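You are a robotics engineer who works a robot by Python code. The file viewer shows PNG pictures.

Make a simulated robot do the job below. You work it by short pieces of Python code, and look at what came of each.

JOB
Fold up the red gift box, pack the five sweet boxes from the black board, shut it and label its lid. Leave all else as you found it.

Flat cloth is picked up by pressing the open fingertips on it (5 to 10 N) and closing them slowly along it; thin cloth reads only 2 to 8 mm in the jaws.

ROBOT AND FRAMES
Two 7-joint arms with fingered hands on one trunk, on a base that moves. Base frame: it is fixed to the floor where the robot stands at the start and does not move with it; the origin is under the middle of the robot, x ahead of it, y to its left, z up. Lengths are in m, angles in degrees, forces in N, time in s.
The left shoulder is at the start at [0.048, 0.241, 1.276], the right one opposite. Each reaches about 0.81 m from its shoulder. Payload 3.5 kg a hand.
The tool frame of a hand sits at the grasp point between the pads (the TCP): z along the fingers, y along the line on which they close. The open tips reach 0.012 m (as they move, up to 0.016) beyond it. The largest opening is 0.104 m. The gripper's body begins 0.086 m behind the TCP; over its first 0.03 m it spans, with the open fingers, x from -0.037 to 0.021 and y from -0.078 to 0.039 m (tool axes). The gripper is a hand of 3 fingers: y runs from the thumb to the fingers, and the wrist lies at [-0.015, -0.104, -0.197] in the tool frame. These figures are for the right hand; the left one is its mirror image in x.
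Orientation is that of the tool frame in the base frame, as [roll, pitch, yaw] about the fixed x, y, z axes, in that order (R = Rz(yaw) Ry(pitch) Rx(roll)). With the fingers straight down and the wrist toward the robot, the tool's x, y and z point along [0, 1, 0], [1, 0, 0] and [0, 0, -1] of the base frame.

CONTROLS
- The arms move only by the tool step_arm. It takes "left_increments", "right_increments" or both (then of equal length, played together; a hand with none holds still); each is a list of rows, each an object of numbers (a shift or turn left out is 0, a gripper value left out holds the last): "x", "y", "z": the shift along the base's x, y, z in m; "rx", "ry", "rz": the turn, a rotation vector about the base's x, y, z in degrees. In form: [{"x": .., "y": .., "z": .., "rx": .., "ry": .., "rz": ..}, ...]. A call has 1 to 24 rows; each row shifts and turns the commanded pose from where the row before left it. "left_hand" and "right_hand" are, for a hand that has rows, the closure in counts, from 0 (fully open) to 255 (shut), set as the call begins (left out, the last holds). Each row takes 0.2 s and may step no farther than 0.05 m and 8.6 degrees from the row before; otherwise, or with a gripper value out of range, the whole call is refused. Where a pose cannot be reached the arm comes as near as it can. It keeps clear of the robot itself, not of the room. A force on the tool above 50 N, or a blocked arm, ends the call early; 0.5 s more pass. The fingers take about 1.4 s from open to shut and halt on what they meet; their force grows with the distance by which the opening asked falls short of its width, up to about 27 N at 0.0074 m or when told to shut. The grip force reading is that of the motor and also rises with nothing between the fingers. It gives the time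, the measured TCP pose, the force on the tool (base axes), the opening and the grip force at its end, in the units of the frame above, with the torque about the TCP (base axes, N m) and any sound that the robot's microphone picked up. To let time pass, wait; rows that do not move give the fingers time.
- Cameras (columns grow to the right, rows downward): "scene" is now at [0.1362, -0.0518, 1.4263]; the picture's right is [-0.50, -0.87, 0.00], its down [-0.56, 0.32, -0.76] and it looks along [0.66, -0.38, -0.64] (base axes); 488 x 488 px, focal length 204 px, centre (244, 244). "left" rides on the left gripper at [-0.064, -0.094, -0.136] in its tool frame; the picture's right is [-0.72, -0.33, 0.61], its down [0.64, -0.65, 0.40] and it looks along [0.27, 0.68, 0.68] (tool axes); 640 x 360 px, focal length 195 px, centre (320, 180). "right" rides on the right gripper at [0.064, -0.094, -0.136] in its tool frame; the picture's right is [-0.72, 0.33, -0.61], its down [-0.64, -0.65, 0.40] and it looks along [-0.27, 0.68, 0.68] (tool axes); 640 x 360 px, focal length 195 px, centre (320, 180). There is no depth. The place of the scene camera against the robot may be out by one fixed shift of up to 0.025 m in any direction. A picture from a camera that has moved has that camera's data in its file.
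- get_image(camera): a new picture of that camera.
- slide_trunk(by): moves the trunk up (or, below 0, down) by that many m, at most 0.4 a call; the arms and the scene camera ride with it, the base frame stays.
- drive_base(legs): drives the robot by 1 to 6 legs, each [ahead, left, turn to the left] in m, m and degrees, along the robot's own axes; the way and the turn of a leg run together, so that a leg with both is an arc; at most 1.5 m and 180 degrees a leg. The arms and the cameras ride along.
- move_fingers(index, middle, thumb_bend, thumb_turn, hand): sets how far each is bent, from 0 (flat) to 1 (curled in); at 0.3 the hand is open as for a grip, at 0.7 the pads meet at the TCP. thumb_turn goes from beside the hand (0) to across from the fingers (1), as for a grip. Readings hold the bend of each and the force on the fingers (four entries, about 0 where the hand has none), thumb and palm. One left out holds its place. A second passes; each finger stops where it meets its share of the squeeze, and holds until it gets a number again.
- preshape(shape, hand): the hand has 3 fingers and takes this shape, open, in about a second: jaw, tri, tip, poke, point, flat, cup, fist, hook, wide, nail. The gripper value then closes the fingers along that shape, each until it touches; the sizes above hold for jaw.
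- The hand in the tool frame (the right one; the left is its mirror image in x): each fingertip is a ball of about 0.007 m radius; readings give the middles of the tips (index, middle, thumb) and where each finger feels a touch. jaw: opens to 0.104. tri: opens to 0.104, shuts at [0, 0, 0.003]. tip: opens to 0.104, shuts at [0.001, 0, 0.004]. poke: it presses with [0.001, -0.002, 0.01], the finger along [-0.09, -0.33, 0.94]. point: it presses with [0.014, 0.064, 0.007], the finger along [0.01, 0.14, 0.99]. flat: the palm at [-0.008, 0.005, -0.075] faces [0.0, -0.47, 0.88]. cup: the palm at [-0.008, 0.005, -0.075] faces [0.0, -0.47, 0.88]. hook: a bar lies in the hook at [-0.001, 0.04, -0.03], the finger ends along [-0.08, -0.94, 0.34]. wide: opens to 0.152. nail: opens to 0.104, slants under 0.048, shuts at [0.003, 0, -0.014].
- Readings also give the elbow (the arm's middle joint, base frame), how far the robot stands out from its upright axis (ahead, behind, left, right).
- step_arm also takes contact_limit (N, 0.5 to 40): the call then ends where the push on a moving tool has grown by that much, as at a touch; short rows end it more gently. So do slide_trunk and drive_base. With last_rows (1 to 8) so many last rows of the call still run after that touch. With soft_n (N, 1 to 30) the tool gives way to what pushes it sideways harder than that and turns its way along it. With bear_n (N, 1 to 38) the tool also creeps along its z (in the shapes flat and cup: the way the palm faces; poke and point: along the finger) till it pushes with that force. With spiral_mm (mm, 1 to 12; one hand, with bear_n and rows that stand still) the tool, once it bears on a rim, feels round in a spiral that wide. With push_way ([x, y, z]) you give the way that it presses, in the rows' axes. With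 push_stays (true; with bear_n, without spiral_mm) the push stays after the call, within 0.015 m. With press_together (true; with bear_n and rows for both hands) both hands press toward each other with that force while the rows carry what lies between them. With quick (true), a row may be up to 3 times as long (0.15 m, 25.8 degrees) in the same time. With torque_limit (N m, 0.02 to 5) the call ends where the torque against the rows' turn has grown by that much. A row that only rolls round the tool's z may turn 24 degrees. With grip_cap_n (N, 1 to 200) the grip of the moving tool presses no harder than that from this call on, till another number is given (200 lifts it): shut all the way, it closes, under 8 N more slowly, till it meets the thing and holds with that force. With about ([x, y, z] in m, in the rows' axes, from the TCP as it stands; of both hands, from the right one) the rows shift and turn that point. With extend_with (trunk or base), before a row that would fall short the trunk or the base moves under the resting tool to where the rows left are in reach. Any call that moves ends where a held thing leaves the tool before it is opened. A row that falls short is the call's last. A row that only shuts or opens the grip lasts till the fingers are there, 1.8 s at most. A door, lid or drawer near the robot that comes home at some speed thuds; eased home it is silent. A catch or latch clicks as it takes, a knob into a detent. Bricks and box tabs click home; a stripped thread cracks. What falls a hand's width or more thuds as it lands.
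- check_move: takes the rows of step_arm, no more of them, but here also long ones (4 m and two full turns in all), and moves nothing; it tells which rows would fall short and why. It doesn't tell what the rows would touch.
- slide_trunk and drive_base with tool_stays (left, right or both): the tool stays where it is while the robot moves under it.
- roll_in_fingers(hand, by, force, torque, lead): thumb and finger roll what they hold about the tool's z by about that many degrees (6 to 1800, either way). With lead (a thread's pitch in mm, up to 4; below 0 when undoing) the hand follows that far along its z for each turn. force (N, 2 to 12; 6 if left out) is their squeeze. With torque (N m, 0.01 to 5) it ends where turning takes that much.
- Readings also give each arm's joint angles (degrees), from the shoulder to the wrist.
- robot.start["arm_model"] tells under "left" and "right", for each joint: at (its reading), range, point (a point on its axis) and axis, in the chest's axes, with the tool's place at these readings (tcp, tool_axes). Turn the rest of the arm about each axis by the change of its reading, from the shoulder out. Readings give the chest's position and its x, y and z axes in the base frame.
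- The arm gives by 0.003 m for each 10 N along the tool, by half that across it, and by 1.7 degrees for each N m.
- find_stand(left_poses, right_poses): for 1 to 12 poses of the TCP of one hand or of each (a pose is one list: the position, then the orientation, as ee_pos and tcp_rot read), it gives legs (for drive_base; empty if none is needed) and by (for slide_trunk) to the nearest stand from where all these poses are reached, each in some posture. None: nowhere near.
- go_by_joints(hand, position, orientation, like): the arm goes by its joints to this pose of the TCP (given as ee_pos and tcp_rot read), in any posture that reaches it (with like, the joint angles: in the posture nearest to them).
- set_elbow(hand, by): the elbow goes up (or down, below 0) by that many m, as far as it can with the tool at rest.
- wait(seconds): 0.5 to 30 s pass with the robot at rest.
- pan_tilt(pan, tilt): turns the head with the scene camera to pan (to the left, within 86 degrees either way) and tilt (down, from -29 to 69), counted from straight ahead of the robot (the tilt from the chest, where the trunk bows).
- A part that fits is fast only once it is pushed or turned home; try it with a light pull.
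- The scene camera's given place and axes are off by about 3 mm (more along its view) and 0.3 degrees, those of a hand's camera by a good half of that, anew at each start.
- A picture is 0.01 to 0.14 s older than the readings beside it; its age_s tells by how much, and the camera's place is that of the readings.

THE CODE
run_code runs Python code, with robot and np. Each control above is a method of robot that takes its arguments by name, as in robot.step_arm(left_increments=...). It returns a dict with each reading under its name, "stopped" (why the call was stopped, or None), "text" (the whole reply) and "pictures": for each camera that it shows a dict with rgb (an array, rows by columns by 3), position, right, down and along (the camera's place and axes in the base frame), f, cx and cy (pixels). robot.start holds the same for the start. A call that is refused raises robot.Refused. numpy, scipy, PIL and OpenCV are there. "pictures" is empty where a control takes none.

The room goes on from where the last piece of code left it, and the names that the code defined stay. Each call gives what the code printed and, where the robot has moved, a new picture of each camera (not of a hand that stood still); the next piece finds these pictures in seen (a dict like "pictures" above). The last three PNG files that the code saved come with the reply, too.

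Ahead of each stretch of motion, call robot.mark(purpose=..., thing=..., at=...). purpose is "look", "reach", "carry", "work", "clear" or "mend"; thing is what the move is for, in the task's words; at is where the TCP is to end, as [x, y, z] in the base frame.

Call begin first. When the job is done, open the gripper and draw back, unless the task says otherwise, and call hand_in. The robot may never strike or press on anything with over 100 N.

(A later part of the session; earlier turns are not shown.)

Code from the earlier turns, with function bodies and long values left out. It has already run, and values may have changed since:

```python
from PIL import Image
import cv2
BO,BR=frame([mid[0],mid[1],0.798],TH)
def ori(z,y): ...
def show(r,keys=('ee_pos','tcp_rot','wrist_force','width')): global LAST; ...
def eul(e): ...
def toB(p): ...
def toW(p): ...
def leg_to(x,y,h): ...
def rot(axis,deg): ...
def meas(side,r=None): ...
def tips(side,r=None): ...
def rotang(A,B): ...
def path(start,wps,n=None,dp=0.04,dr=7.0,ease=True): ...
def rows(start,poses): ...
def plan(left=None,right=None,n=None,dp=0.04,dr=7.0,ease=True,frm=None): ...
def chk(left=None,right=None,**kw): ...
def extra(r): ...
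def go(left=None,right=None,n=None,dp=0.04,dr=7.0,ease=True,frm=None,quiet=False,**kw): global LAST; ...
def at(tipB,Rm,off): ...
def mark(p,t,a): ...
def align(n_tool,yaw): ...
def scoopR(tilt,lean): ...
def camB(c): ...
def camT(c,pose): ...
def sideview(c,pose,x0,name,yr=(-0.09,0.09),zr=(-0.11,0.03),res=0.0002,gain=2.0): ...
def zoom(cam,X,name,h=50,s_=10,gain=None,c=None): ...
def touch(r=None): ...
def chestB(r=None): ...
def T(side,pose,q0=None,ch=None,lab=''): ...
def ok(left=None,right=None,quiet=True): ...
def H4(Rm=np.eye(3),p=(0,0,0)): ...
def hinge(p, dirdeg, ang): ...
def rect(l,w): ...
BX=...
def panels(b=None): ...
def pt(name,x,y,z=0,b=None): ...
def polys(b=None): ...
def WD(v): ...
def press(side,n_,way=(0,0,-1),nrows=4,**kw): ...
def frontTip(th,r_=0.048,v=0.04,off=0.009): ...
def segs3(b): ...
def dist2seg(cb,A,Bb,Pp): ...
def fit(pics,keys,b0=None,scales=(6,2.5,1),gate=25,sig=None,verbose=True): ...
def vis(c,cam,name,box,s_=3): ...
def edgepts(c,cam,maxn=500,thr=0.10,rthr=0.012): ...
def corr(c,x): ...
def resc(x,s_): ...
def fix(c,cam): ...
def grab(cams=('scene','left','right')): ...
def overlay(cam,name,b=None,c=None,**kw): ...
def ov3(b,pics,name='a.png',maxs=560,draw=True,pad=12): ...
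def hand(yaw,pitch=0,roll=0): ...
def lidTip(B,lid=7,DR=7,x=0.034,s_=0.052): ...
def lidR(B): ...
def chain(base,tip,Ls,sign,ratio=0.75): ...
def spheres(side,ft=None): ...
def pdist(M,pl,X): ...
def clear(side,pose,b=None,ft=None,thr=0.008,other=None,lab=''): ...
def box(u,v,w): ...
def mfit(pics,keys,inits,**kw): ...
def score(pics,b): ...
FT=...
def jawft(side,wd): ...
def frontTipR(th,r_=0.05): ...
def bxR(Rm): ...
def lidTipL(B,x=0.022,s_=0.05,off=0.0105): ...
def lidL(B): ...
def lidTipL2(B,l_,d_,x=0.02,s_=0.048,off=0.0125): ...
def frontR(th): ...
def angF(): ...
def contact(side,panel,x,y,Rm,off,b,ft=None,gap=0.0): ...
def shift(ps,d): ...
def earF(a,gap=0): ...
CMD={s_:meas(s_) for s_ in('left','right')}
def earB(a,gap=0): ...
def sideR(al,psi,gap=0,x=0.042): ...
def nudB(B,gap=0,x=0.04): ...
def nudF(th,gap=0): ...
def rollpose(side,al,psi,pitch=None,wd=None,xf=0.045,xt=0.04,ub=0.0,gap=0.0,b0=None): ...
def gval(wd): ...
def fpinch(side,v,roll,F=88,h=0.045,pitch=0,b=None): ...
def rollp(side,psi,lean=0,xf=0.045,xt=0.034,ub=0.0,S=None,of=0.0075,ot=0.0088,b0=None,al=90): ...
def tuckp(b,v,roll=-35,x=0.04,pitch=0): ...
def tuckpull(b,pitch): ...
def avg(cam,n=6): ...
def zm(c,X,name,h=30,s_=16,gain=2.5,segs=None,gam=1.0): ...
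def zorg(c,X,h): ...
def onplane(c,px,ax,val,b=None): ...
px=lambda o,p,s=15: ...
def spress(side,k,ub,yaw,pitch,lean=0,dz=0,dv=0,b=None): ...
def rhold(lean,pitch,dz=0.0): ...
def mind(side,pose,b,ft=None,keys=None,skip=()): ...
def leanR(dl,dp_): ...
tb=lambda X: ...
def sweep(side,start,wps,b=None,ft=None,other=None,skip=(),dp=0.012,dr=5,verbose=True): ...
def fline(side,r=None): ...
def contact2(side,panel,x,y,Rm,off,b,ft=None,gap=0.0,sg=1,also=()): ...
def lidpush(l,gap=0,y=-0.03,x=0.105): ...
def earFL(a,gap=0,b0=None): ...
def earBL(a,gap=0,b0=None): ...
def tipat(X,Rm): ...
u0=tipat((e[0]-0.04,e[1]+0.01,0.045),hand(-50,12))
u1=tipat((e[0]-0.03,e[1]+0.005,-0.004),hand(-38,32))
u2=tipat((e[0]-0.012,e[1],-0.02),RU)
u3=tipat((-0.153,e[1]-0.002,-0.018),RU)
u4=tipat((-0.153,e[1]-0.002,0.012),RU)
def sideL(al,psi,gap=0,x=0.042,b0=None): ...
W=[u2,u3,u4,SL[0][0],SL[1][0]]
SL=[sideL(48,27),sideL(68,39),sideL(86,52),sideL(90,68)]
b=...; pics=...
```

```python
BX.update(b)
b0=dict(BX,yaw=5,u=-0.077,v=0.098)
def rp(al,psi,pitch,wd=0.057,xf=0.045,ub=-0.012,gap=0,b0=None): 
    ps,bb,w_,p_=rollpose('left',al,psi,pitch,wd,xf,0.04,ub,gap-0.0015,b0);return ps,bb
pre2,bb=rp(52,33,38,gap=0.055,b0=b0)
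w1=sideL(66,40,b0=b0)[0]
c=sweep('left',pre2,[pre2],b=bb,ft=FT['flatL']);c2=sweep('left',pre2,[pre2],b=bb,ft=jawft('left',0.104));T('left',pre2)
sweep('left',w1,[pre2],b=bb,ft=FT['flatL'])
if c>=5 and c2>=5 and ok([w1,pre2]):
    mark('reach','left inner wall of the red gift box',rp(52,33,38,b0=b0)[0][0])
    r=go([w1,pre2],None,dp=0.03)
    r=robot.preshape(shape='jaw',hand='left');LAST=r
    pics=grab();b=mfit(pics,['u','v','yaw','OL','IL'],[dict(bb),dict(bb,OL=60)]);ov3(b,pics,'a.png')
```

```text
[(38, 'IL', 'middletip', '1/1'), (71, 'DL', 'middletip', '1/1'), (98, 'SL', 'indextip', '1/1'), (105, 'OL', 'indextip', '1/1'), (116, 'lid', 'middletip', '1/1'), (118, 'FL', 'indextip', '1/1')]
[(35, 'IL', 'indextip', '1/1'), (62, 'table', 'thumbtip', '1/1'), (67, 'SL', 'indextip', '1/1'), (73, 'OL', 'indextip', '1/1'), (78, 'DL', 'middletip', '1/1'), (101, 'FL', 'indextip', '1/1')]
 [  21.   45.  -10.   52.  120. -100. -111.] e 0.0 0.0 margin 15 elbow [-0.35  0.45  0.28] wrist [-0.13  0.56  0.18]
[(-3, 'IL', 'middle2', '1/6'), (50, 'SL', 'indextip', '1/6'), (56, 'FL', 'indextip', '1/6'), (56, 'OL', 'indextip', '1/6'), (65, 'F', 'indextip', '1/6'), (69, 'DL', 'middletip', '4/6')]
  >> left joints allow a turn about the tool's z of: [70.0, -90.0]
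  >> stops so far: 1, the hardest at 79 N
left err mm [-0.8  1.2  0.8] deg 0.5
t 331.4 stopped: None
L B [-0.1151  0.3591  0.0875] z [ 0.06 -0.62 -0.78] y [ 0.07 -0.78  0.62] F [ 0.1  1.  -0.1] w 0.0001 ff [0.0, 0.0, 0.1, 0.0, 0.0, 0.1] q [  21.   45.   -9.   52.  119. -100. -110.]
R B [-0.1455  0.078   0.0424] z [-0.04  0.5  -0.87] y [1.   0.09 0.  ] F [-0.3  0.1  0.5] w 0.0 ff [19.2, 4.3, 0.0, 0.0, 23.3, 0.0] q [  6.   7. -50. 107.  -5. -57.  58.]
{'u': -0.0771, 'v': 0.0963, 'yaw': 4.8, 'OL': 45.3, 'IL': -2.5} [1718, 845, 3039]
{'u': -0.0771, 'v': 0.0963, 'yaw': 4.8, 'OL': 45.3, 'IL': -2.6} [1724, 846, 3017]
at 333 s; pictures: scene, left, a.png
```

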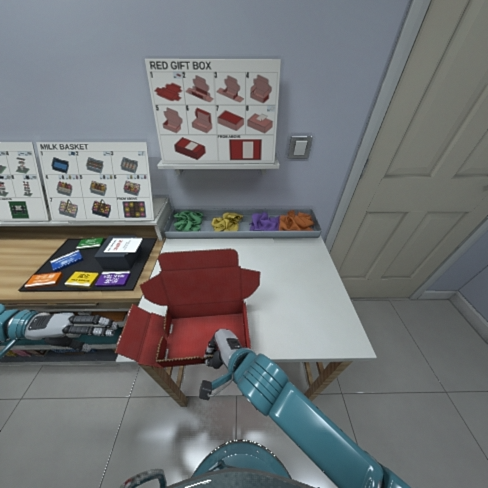

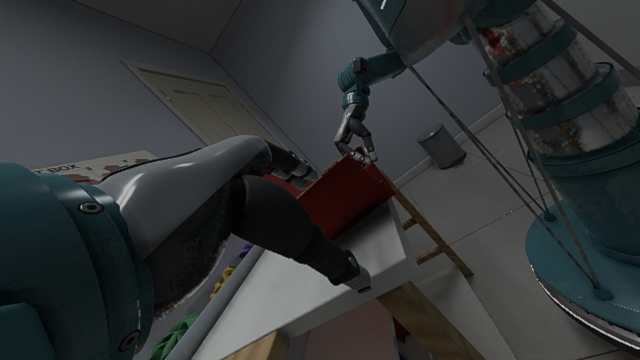

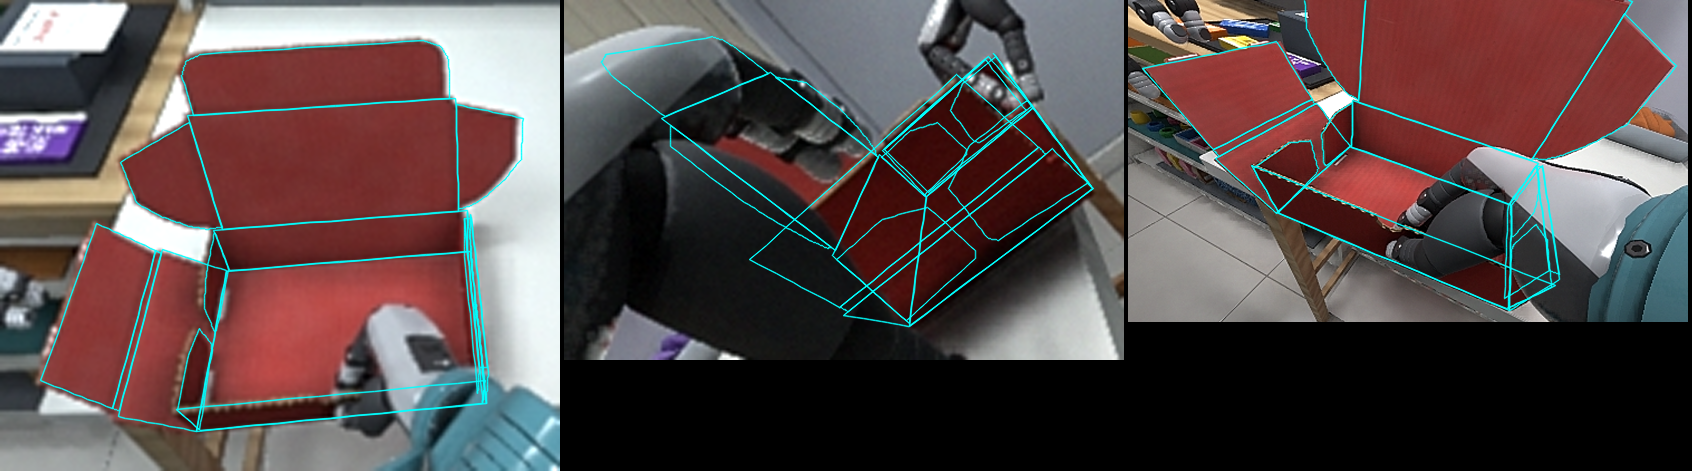

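```python
BX.update({k:b[k] for k in('u','v','yaw')});BX.update(OL=45,SL=8,IL=8,FL=87,BL=87)
b1=dict(BX,yaw=4,v=0.0955,u=-0.0765);b2=dict(BX,yaw=3,v=0.0945,u=-0.076)
S=[rp(45,16,42,xf=0.042,gap=0.014),rp(45,16,42,xf=0.042),rp(62,28,42),rp(80,44,40,b0=b1),rp(90,62,38,b0=b2),rp(90,90,34,b0=b2)]
w0=(CMD['left'][0]+[0.002,0.003,-0.012],CMD['left'][1])
sweep('left',w0,[S[0][0]],ft=jawft('left',0.06))
for ps,bb in S: print(ps[0].round(3));clear('left',ps,bb,jawft('left',0.057),thr=0.01,other=(meas('right'),None))
if ok([w0]+[s[0] for s in S]):
    mark('work','left inner wall of the red gift box',S[-1][0][0])
    r=go([w0,S[0][0]],None,n=5,left_hand=115,quiet=True)
    r=go([s[0] for s in S[1:]],None,dp=0.014,dr=4);touch(r)
    pics=grab();b=mfit(pics,['u','v','yaw','OL','IL'],[dict(b2,OL=90,SL=44,IL=44),dict(b2,OL=85,SL=40,IL=38,yaw=0)]);ov3(b,pics,'a.png')
```

```text
[(5, 'IL', 'middle2', '3/3'), (25, 'table', 'thumbtip', '3/3'), (37, 'SL', 'indextip', '3/3'), (43, 'OL', 'indextip', '3/3'), (81, 'FL', 'indextip', '3/3'), (82, 'DL', 'middle2', '3/3')]
[-0.112  0.336  0.065]
 [(8, 'IL', 'middle2')]
[-0.111  0.324  0.072]
 [(-6, 'IL', 'middle2'), (-2, 'IL', 'indextip'), (-2, 'IL', 'middletip'), (-1, 'IL', 'index2'), (-1, 'IL', 'middle1'), (5, 'IL', 'index1')]
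[-0.107  0.286  0.097]
 [(-2, 'IL', 'indextip'), (-1, 'IL', 'middletip'), (0, 'IL', 'middle2'), (2, 'IL', 'index2')]
[-0.101  0.237  0.101]
 [(-1, 'IL', 'indextip'), (-1, 'IL', 'middletip'), (3, 'IL', 'middle2'), (5, 'IL', 'index2')]
[-0.096  0.207  0.089]
 [(-2, 'IL', 'indextip'), (-2, 'IL', 'middletip'), (5, 'IL', 'index2'), (5, 'IL', 'middle2'), (8, 'FL', 'thumbtip'), (8, 'OL', 'thumbtip')]
[-0.096  0.197  0.07 ]
 [(-2, 'IL', 'indextip'), (-2, 'IL', 'middletip'), (1, 'FL', 'thumbtip'), (1, 'OL', 'thumbtip'), (4, 'FL', 'thumb2'), (4, 'IL', 'index2'), (4, 'OL', 'thumb2')]
  >> left joints allow a turn about the tool's z of: [60.0, -90.0]
  >> stops so far: 1, the hardest at 79 N
  >> left joints allow a turn about the tool's z of: [110.0, -60.0]
  >> stops so far: 1, the hardest at 79 N
left err mm [0.2 2.3 2.1] deg 0.6
t 336.8 stopped: None
L B [-0.0957  0.1998  0.0722] z [ 0.04 -0.56 -0.83] y [ 0.05 -0.83  0.56] F [-0.5  0.7  2.1] w 0.0575 ff [0.1, 2.1, 0.0, 0.1, 0.1, 0.0] q [ 16.  35. -16.  78. 109. -79. -95.]
R B [-0.1454  0.0774  0.0425] z [-0.04  0.5  -0.87] y [1.   0.09 0.  ] F [ 0.3 -1.2  0.6] w 0.0 ff [19.4, 4.2, 0.0, 0.0, 23.1, 0.1] q [  6.   7. -50. 106.  -5. -56.  58.]
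['left_touch: [-, [0.0112, 0.0347, 0.0116], -]', 'right_touch: [[0.0057, -0.0011, 0.0034], [-0.0114, -0.0001, 0.004], [0.0013, -0.0043, 0.002]]']
{'u': -0.0767, 'v': 0.0992, 'yaw': 3.4, 'OL': 94.8, 'IL': 32.6} [1402, 1546, 1949]
{'u': -0.0767, 'v': 0.0992, 'yaw': 3.3, 'OL': 95.0, 'IL': 36.6} [1399, 1543, 1970]
at 337 s; pictures: scene, left, a.png
```

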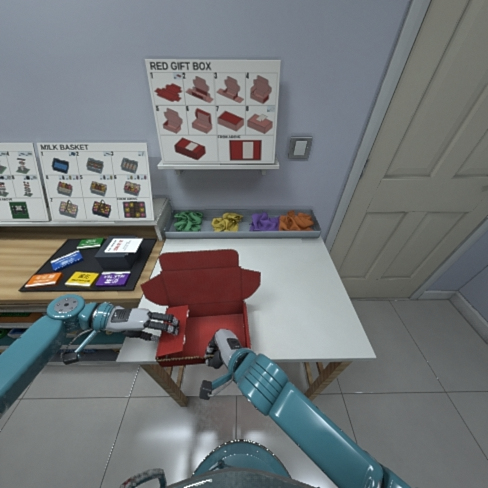

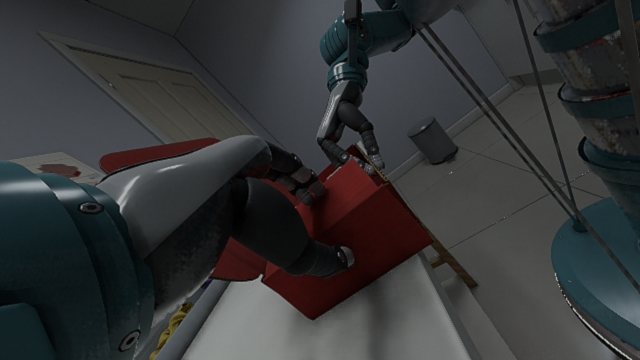

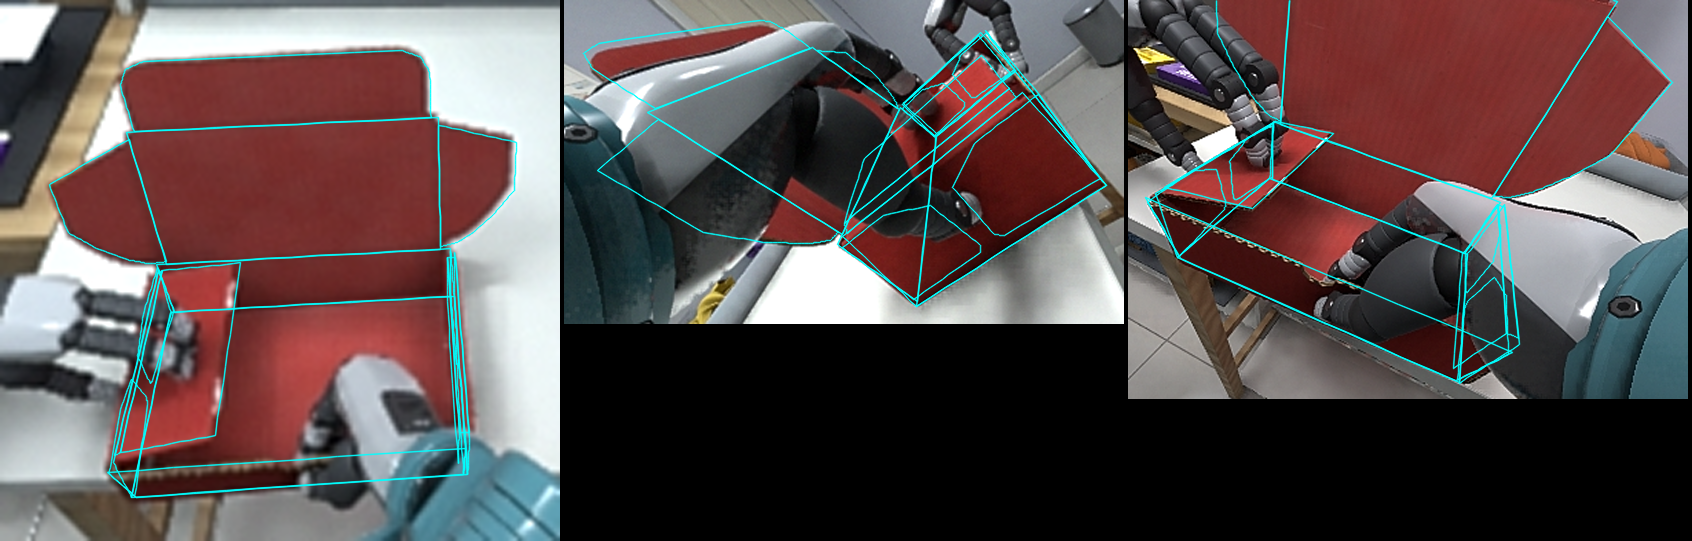

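```python
b=fit(pics,['u','v','yaw','IL'],dict(b,OL=90,SL=42,IL=42,v=0.096));BX.update(b)
Mi=np.linalg.inv(panels(BX)['base'][0]);print(tb(tips('left')))
mark('work','left inner wall of the red gift box',rollp('left',178,22,0.043,0.024,-0.018,88)[0][0])
for psi,S_,xt,ln in((116,56,0.036,10),(140,68,0.033,20),(160,78,0.028,24)):
    ps,bb,wd,pi=rollp('left',psi,ln,0.044,xt,-0.019,S_);print(ps[0],gval(wd))
    if not ok([ps]): break
    r=go([ps],None,n=3,left_hand=gval(wd),quiet=True);show(r)
    if r['stopped'] or np.linalg.norm(r['left_wrist_force'])>8: break
touch(r)
pics=grab();b=fit(pics,['u','v','yaw','IL'],bb);ov3(b,pics,'a.png')
cr=avg('right',4);zm(cr,box(0,0.105,0.035),'b.png',h=50,s_=9,gain=2,gam=0.8)
```

```text
{'u': -0.0768, 'v': 0.0991, 'yaw': 3.4, 'IL': 45.1} inl [0.76, 0.4, 0.33] cost 1123.5
[[-19.1  69.3  85.3]
 [ -2.5  69.9  85.2]
 [-13.  129.7  45.5]]
[-0.0954  0.2002  0.0601] 142
  >> left joints allow a turn about the tool's z of: [210.0, -110.0]
  >> stops so far: 1, the hardest at 79 N
t 338.1 stopped: None
L B [-0.0954  0.2017  0.0614] z [ 0.19 -0.34 -0.92] y [-0.   -0.94  0.35] F [0.4 0.6 3.2] w 0.0471 ff [2.3, 0.0, 0.0, 0.0, 0.1, 0.0] q [ 11.  39. -18.  93.  96. -67. -90.]
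R B [-0.1456  0.0779  0.0425] z [-0.04  0.5  -0.87] y [1.   0.09 0.  ] F [ 0.1 -0.   0.4] w 0.0 ff [19.2, 4.1, 0.1, 0.0, 23.1, 0.1] q [  6.   7. -50. 106.  -5. -56.  58.]
[-0.0978  0.2021  0.0503] 171
  >> left joints allow a turn about the tool's z of: [220.0, -80.0]
  >> stops so far: 1, the hardest at 79 N
t 339.4 stopped: None
L B [-0.0978  0.2032  0.0524] z [ 0.35 -0.12 -0.93] y [ 0.01 -0.99  0.14] F [ 0.2 -2.3  3.3] w 0.0367 ff [3.5, 0.0, 0.1, 0.0, 0.6, 0.0] q [  6.  43. -21. 106.  77. -55. -80.]
R B [-0.1456  0.0779  0.0425] z [-0.04  0.5  -0.87] y [1.   0.09 0.  ] F [ 0.2 -0.   0.3] w 0.0 ff [19.1, 4.2, 0.0, 0.1, 23.1, 0.1] q [  6.   7. -50. 106.  -5. -56.  58.]
[-0.0993  0.2068  0.0412] 200
  >> left joints allow a turn about the tool's z of: [220.0, -70.0]
  >> stops so far: 1, the hardest at 79 N
t 340.6 stopped: None
L B [-0.0993  0.2061  0.0431] z [ 0.41 -0.01 -0.91] y [ 0.05 -1.    0.03] F [ 1.1 -1.5  3. ] w 0.0311 ff [2.9, 0.0, 0.0, 0.1, 0.3, 0.0] q [  3.  43. -22. 111.  64. -52. -73.]
R B [-0.1456  0.078   0.0425] z [-0.04  0.5  -0.87] y [1.   0.09 0.  ] F [0.1 1.1 0.9] w 0.0 ff [18.9, 4.2, 0.0, 0.0, 23.0, 0.0] q [  6.   7. -50. 106.  -5. -57.  58.]
['left_touch: [[-0.007, 0.0183, 0.0048], -, [0.0006, -0.0086, 0.0014]]', 'right_touch: [[0.0059, -0.0014, 0.0042], [-0.0112, 0.0006, 0.004], [0.0017, -0.0041, 0.0018]]']
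{'u': -0.0771, 'v': 0.0978, 'yaw': 3.9, 'IL': 67.2} inl [0.77, 0.24, 0.43] cost 1084.8
at 341 s; pictures: scene, left, a.png, b.png
```

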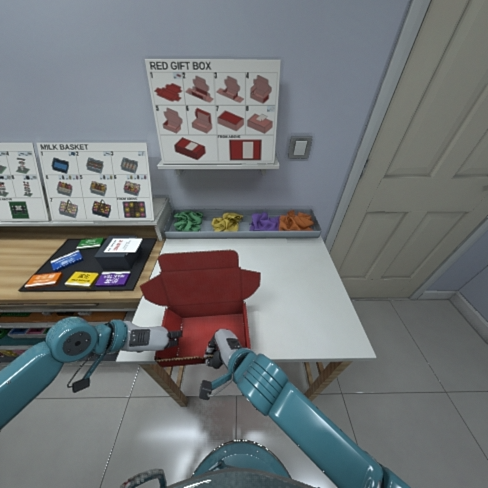

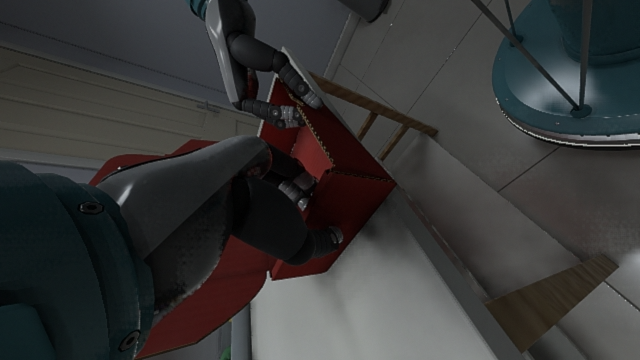

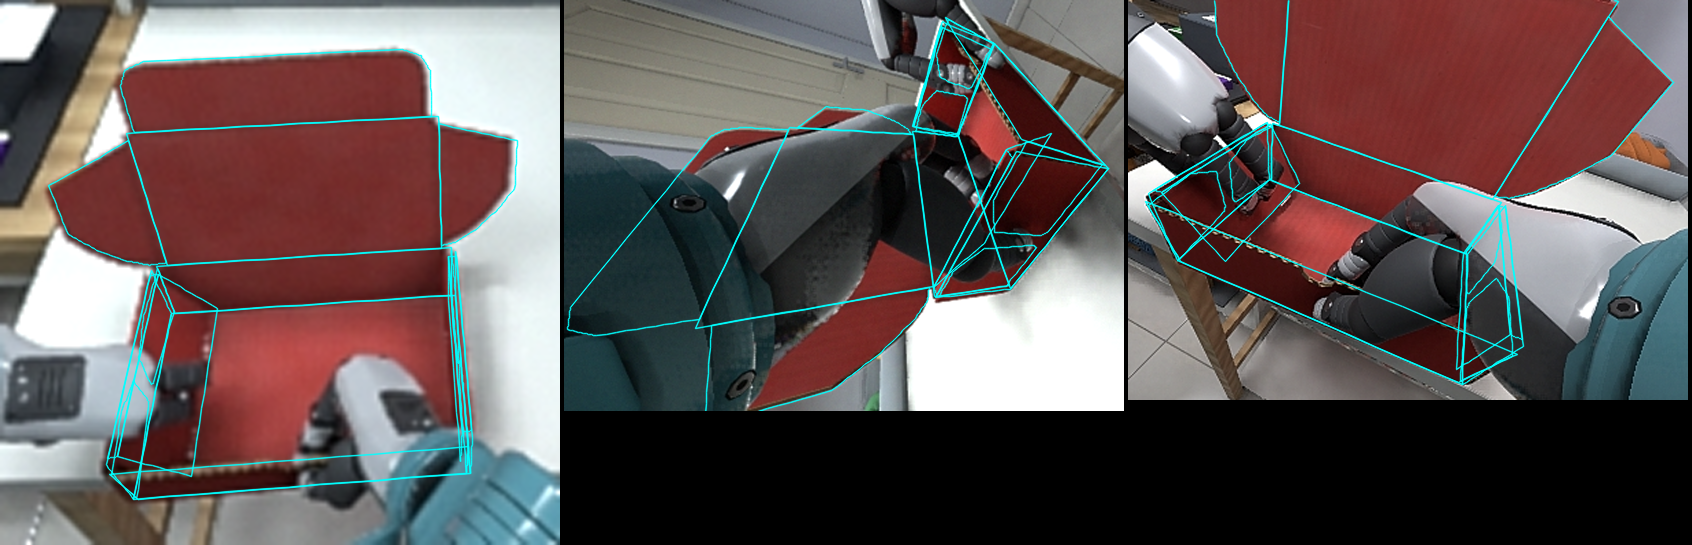

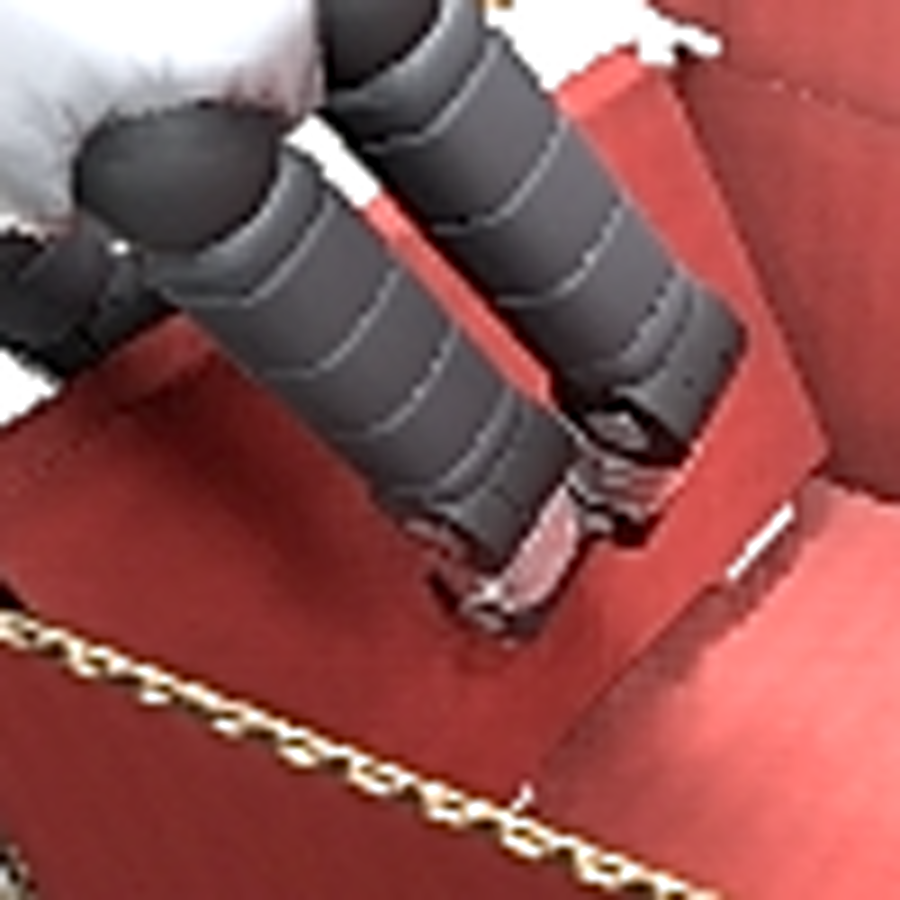

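```python
BX.update({k:b[k] for k in('u','v','yaw')})
print([l for l in LAST['text'].split('\n') if 'left_finger_force' in l or 'left_bend' in l],tb(tips('left')))
ps=shift(CMD['left'],(0,0.002,-0.005))
r=go([ps],None,n=3,left_hand=228,quiet=True);show(r);touch(r)
if np.linalg.norm(r['left_wrist_force'])<12:
    r=robot.step_arm(left_increments=[{'x':0}]*2,left_hand=255);extra(r);show(r);touch(r)
print([l for l in LAST['text'].split('\n') if 'left_finger_force' in l or 'left_bend' in l],tb(tips('left')))
cr=avg('right',4);zm(cr,box(0,0.105,0.035),'b.png',h=50,s_=9,gain=2,gam=0.8)
cl=avg('left',4);zm(cl,box(-0.06,0.115,0.055),'a.png',h=32,s_=15,gain=3.5,gam=0.8)
```

```text
['left_finger_force: 4.7', 'left_bend: [0.58, 0.6, 0.6, 1.0]'] [[-20.1  84.6  35.4]
 [ -4.8  87.3  41.5]
 [-15.2 125.2  37.9]]
  >> left joints allow a turn about the tool's z of: [220.0, -70.0]
  >> stops so far: 1, the hardest at 79 N
t 341.8 stopped: None
L B [-0.1002  0.2084  0.0384] z [ 0.41 -0.01 -0.91] y [ 0.05 -1.    0.03] F [-1.  -1.6  5.7] w 0.0229 ff [6.0, 2.4, 0.0, 0.1, 6.1, 0.0] q [  3.  43. -22. 110.  64. -52. -74.]
R B [-0.1455  0.078   0.0425] z [-0.04  0.5  -0.87] y [1.   0.09 0.  ] F [ 0.4 -0.  -0.2] w 0.0 ff [19.2, 4.3, 0.0, 0.0, 22.9, 0.0] q [  6.   7. -50. 106.  -5. -56.  58.]
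['left_touch: [[-0.0054, 0.0146, 0.004], [0.0109, 0.0113, 0.0036], [0.0002, -0.0063, 0.0015]]', 'right_touch: [[0.0063, -0.0011, 0.0045], [-0.0108, 0.0008, 0.0036], [0.0006, -0.0044, 0.0022]]']
  >> left joints allow a turn about the tool's z of: [220.0, -70.0]
  >> stops so far: 1, the hardest at 79 N
t 342.8 stopped: None
L B [-0.1001  0.2086  0.0388] z [ 0.41 -0.   -0.91] y [ 0.06 -1.    0.03] F [-1.2 -2.   6. ] w 0.0201 ff [11.6, 6.0, 0.1, 0.1, 16.0, 0.0] q [  3.  43. -22. 110.  64. -51. -74.]
R B [-0.1456  0.0781  0.0425] z [-0.04  0.5  -0.87] y [1.   0.09 0.  ] F [-0.4  1.3  0.3] w 0.0 ff [19.2, 4.4, 0.0, 0.0, 22.8, 0.0] q [  6.   7. -50. 106.  -5. -56.  58.]
['left_touch: [[-0.0063, 0.0131, 0.004], [0.0113, 0.0117, 0.0035], [-0.0001, -0.0075, 0.0007]]', 'right_touch: [[0.0059, -0.001, 0.0048], [-0.0119, -0.0001, 0.0047], [0.0013, -0.0042, 0.0021]]']
['left_finger_force: 20.8', 'left_bend: [0.63, 0.64, 0.63, 1.0]'] [[-20.8  93.3  29.7]
 [ -5.8  96.   37.1]
 [-16.7 122.4  33.2]]
at 343 s; pictures: scene, left, b.png, a.png
```

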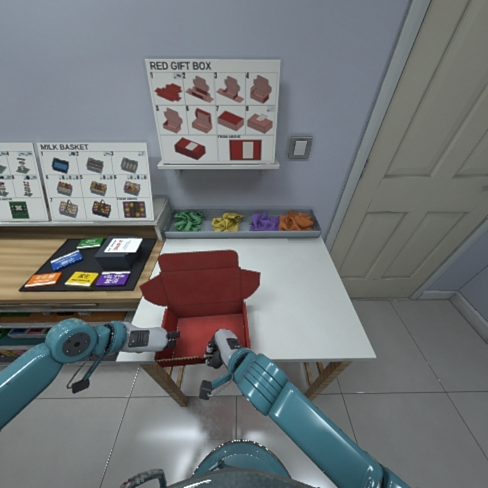

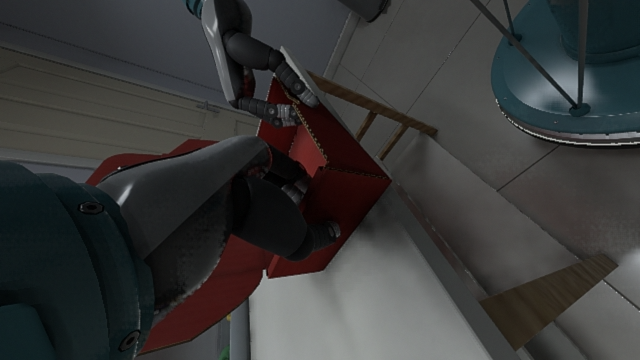

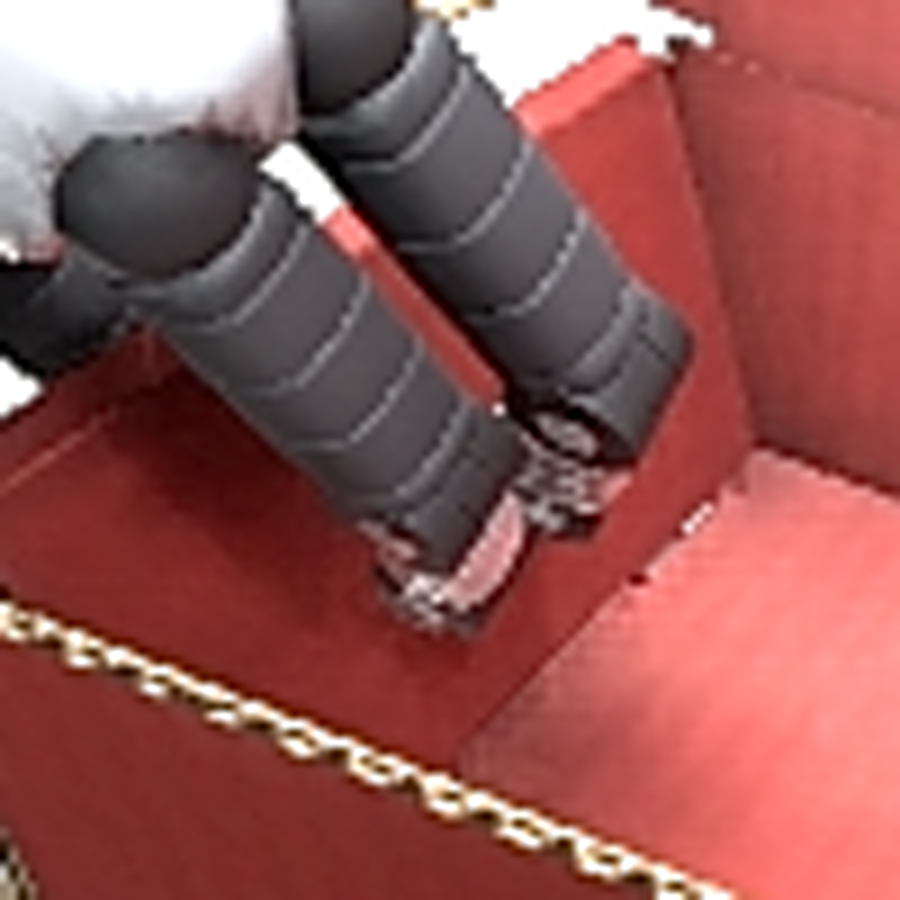

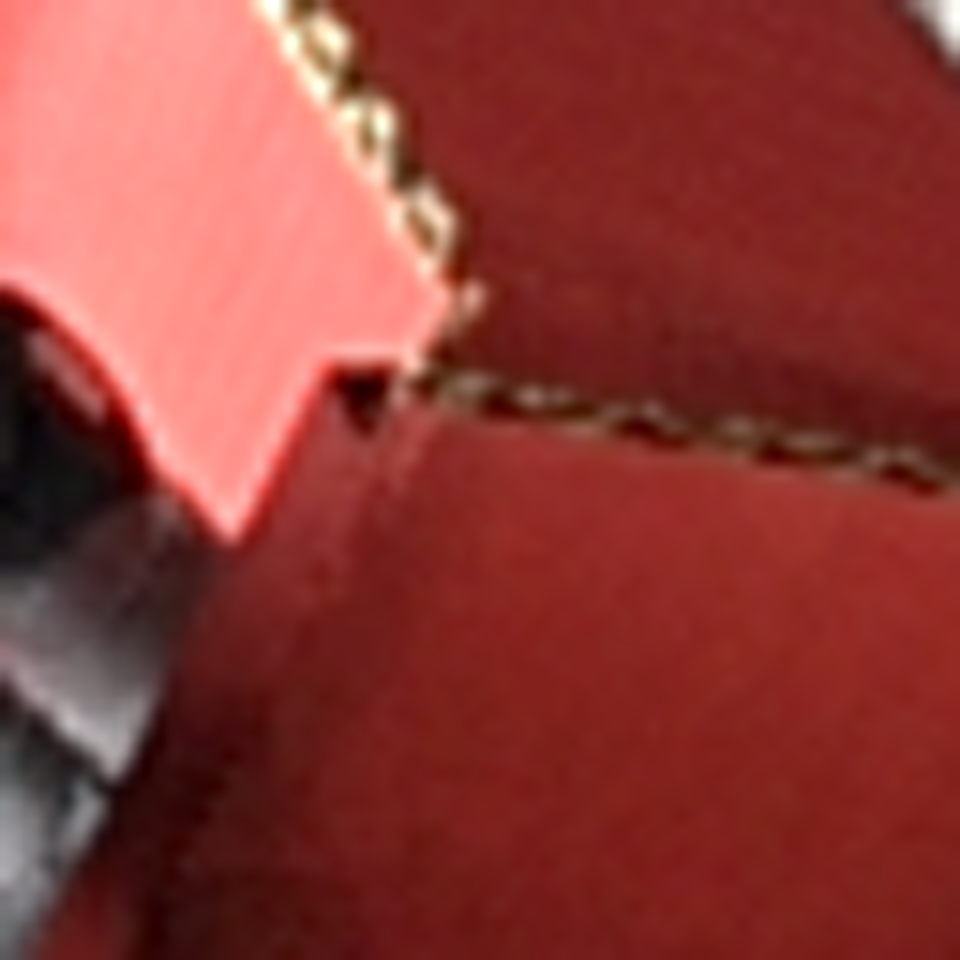

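```python
Rb=rot([0,0,1],BX['yaw']);m=CMD['left']
ps=(m[0]+[0,0.002,0.005],Rb@rot([1,0,0],-9)@Rb.T@m[1])
r=go([ps,ps],None,n=5,left_hand=255,quiet=True);show(r);touch(r)
print([l for l in LAST['text'].split('\n') if 'left_finger_force' in l or 'left_bend' in l],tb(tips('left')))
cr=avg('right',4);zm(cr,box(0,0.105,0.035),'b.png',h=50,s_=9,gain=2,gam=0.8)
```

```text
>> left joints allow a turn about the tool's z of: [220.0, -70.0]
  >> stops so far: 1, the hardest at 79 N
t 344.6 stopped: None
L B [-0.1003  0.2127  0.043 ] z [ 0.42 -0.14 -0.9 ] y [ 0.05 -0.98  0.18] F [-0.5 -0.3  0.6] w 0.0116 ff [8.3, 7.6, 0.1, 0.1, 16.6, 0.0] q [  0.  44. -19. 106.  81. -48. -87.]
R B [-0.1452  0.0782  0.0433] z [-0.04  0.5  -0.87] y [1.   0.09 0.  ] F [ 0.6 -1.   3.3] w 0.0 ff [19.6, 4.5, 0.0, 0.0, 23.5, 0.0] q [  6.   7. -50. 107.  -5. -57.  58.]
['left_touch: [[-0.0048, 0.0063, 0.0024], [0.0113, 0.0077, 0.002], [-0.0001, -0.0014, 0.0022]]', 'right_touch: [[0.0062, -0.0005, 0.0035], [-0.0114, -0.0001, 0.0044], [0.0014, -0.0041, 0.0025]]']
['left_finger_force: 26.9', 'left_bend: [0.68, 0.67, 0.67, 1.0]'] [[-21.2 102.4  35.7]
 [ -5.3 103.6  43.4]
 [-16.2 121.7  37.4]]
at 345 s; pictures: scene, left, b.png
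```

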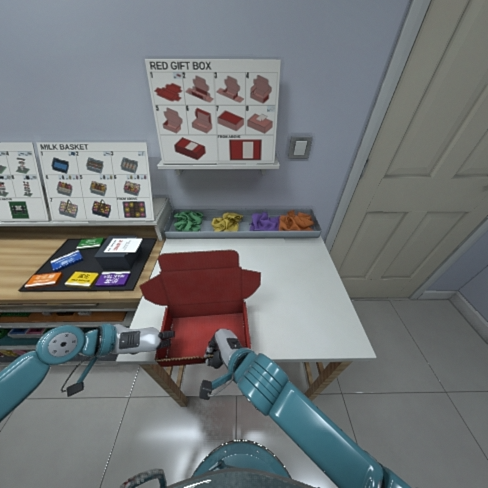

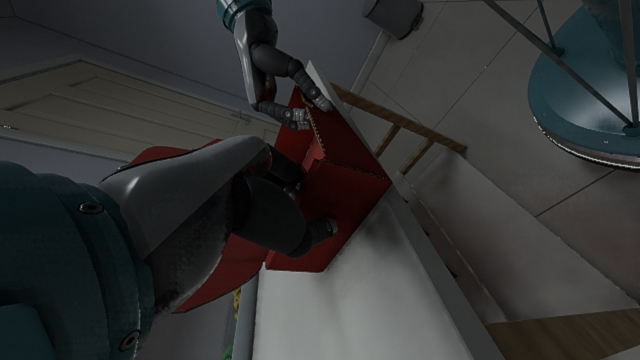

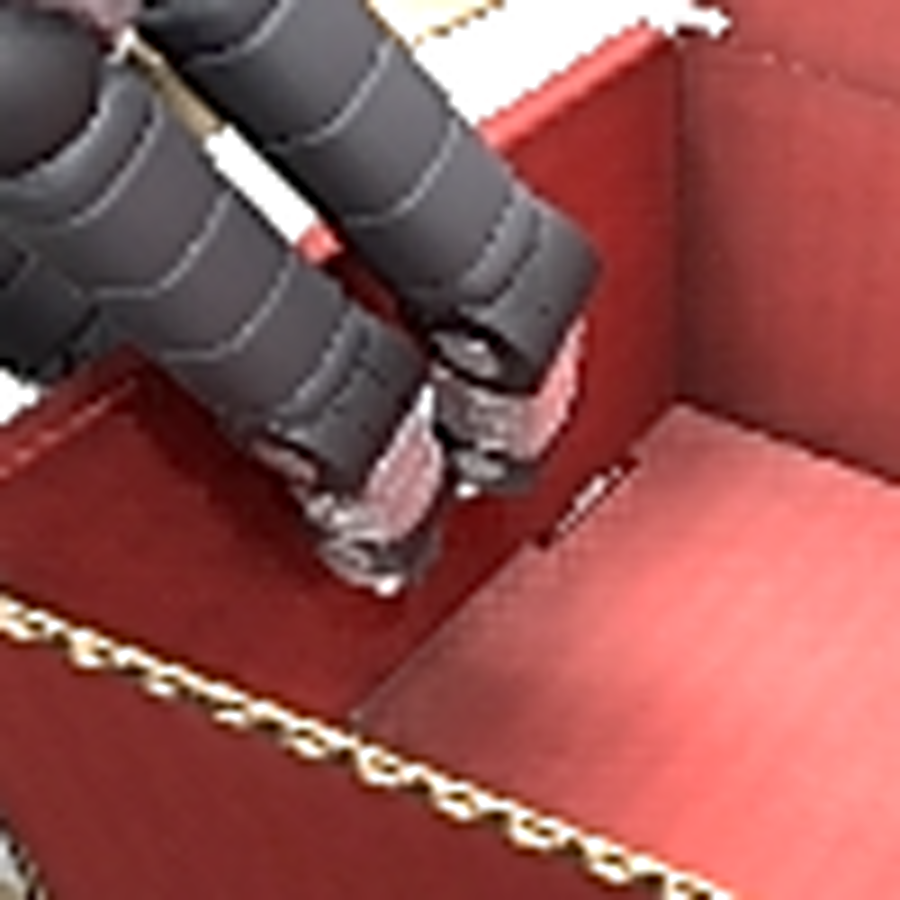

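```python
rv2=BR@Rb@np.array([2.6,0,0])
r=robot.step_arm(left_increments=[{'rx':rv2[0],'ry':rv2[1],'rz':rv2[2]}]*5+[{'x':0}]*3,bear_n=28,push_way=WD((0,0,-1)));extra(r);show(r);touch(r);CMD['left']=meas('left')
cr=avg('right',4);zm(cr,box(0,0.105,0.035),'b.png',h=50,s_=9,gain=2,gam=0.8)
cl=avg('left',4);zm(cl,box(-0.06,0.115,0.055),'a.png',h=32,s_=15,gain=3.5,gam=0.8)
```

```text
>> left joints allow a turn about the tool's z of: [220.0, -70.0]
  >> heard: click, click
  >> stops so far: 1, the hardest at 79 N
t 346.4 stopped: None
L B [-0.0975  0.2108  0.0373] z [ 0.42  0.05 -0.91] y [ 0.06 -1.   -0.03] F [-3.9  3.  27.2] w 0.0108 ff [17.0, 9.5, 0.1, 0.0, 29.8, 0.0] q [  4.  43. -24. 111.  59. -52. -71.]
R B [-0.1469  0.077   0.0426] z [-0.04  0.5  -0.87] y [1.   0.09 0.  ] F [2.4 0.2 0.2] w 0.0 ff [20.5, 4.9, 0.0, 0.0, 22.4, 0.1] q [  6.   7. -50. 106.  -5. -56.  58.]
['left_touch: [[-0.0069, 0.006, 0.0019], [0.0109, 0.0058, 0.0026], [0.0002, -0.0027, 0.0006]]', 'right_touch: [[0.0057, -0.0004, 0.0039], [-0.0115, -0.0003, 0.0039], [0.0015, -0.002, 0.0021]]']
at 346 s; pictures: scene, left, b.png, a.png
```

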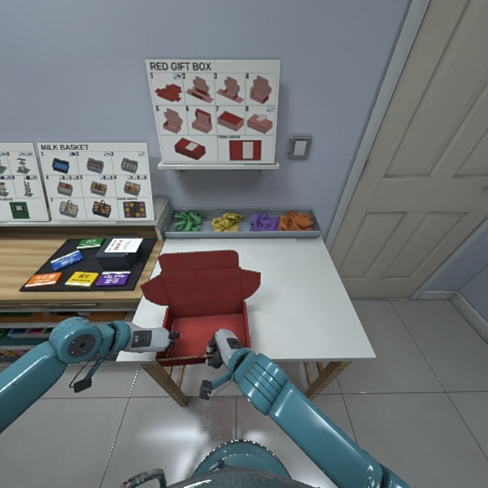

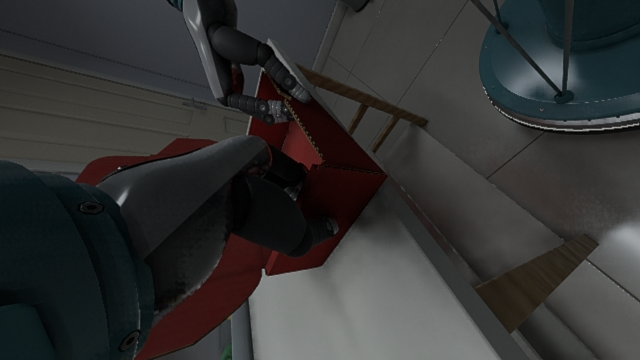

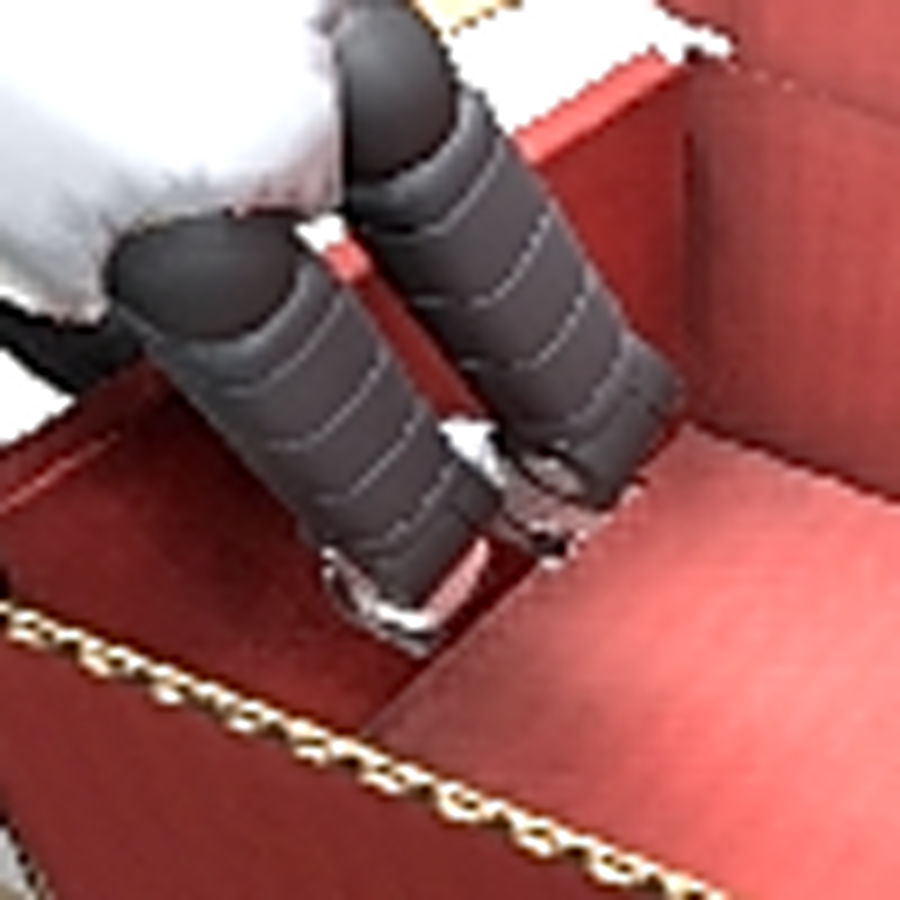

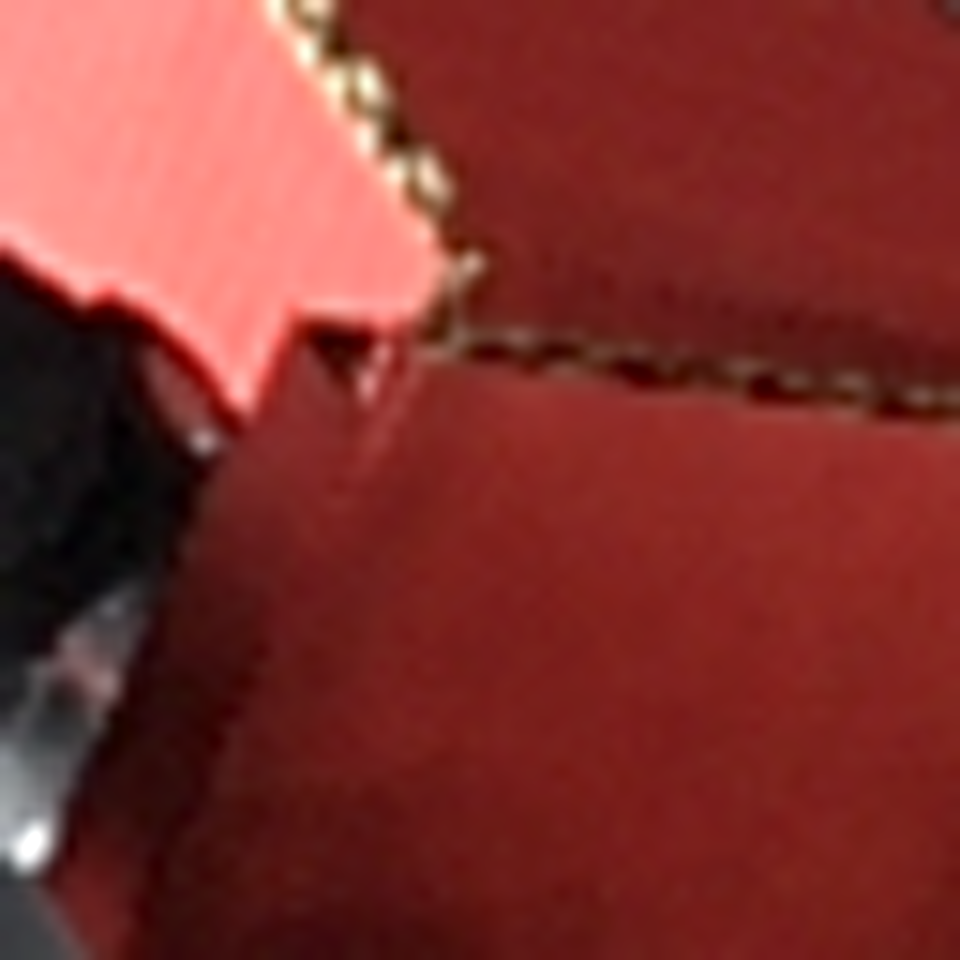

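```python
BX.update(OL=90,SL=90,IL=90,FL=90,BL=90)
for n in('S2','S1','L1','L'):
    c=globals()[n];print(n,type(c), toB(c['position']).round(3) if isinstance(c,dict) and 'position' in c else None)
SC=avg('scene',8)
def sv(c,box_,s_,name,g=1.4):
    x0,y0,x1,y1=box_;im=np.clip(c['rgb'][y0:y1,x0:x1]*g,0,255).astype(np.uint8);Image.fromarray(cv2.resize(im,None,fx=s_,fy=s_,interpolation=cv2.INTER_CUBIC)).save(name)
sv(SC,(10,225,170,305),9,'a.png')
ims=[]
for n in('S2','S1','L1','L'):
    c=globals()[n];im=np.clip(c['rgb']*(2.0 if n[0]=='L' else 1.2),0,255).astype(np.uint8);ims.append(np.pad(im,((0,488-im.shape[0]),(0,640-im.shape[1]),(0,0))))
Image.fromarray(np.vstack([np.hstack(ims[:2]),np.hstack(ims[2:])])).save('b.png')
```

```text
S2 <class 'dict'> [-0.343  0.     0.625]
S1 <class 'dict'> [-0.343  0.001  0.625]
L1 <class 'dict'> [-0.05  -0.079  0.44 ]
L <class 'dict'> [-0.091  0.294  0.441]
at 346 s; pictures: a.png, b.png
```

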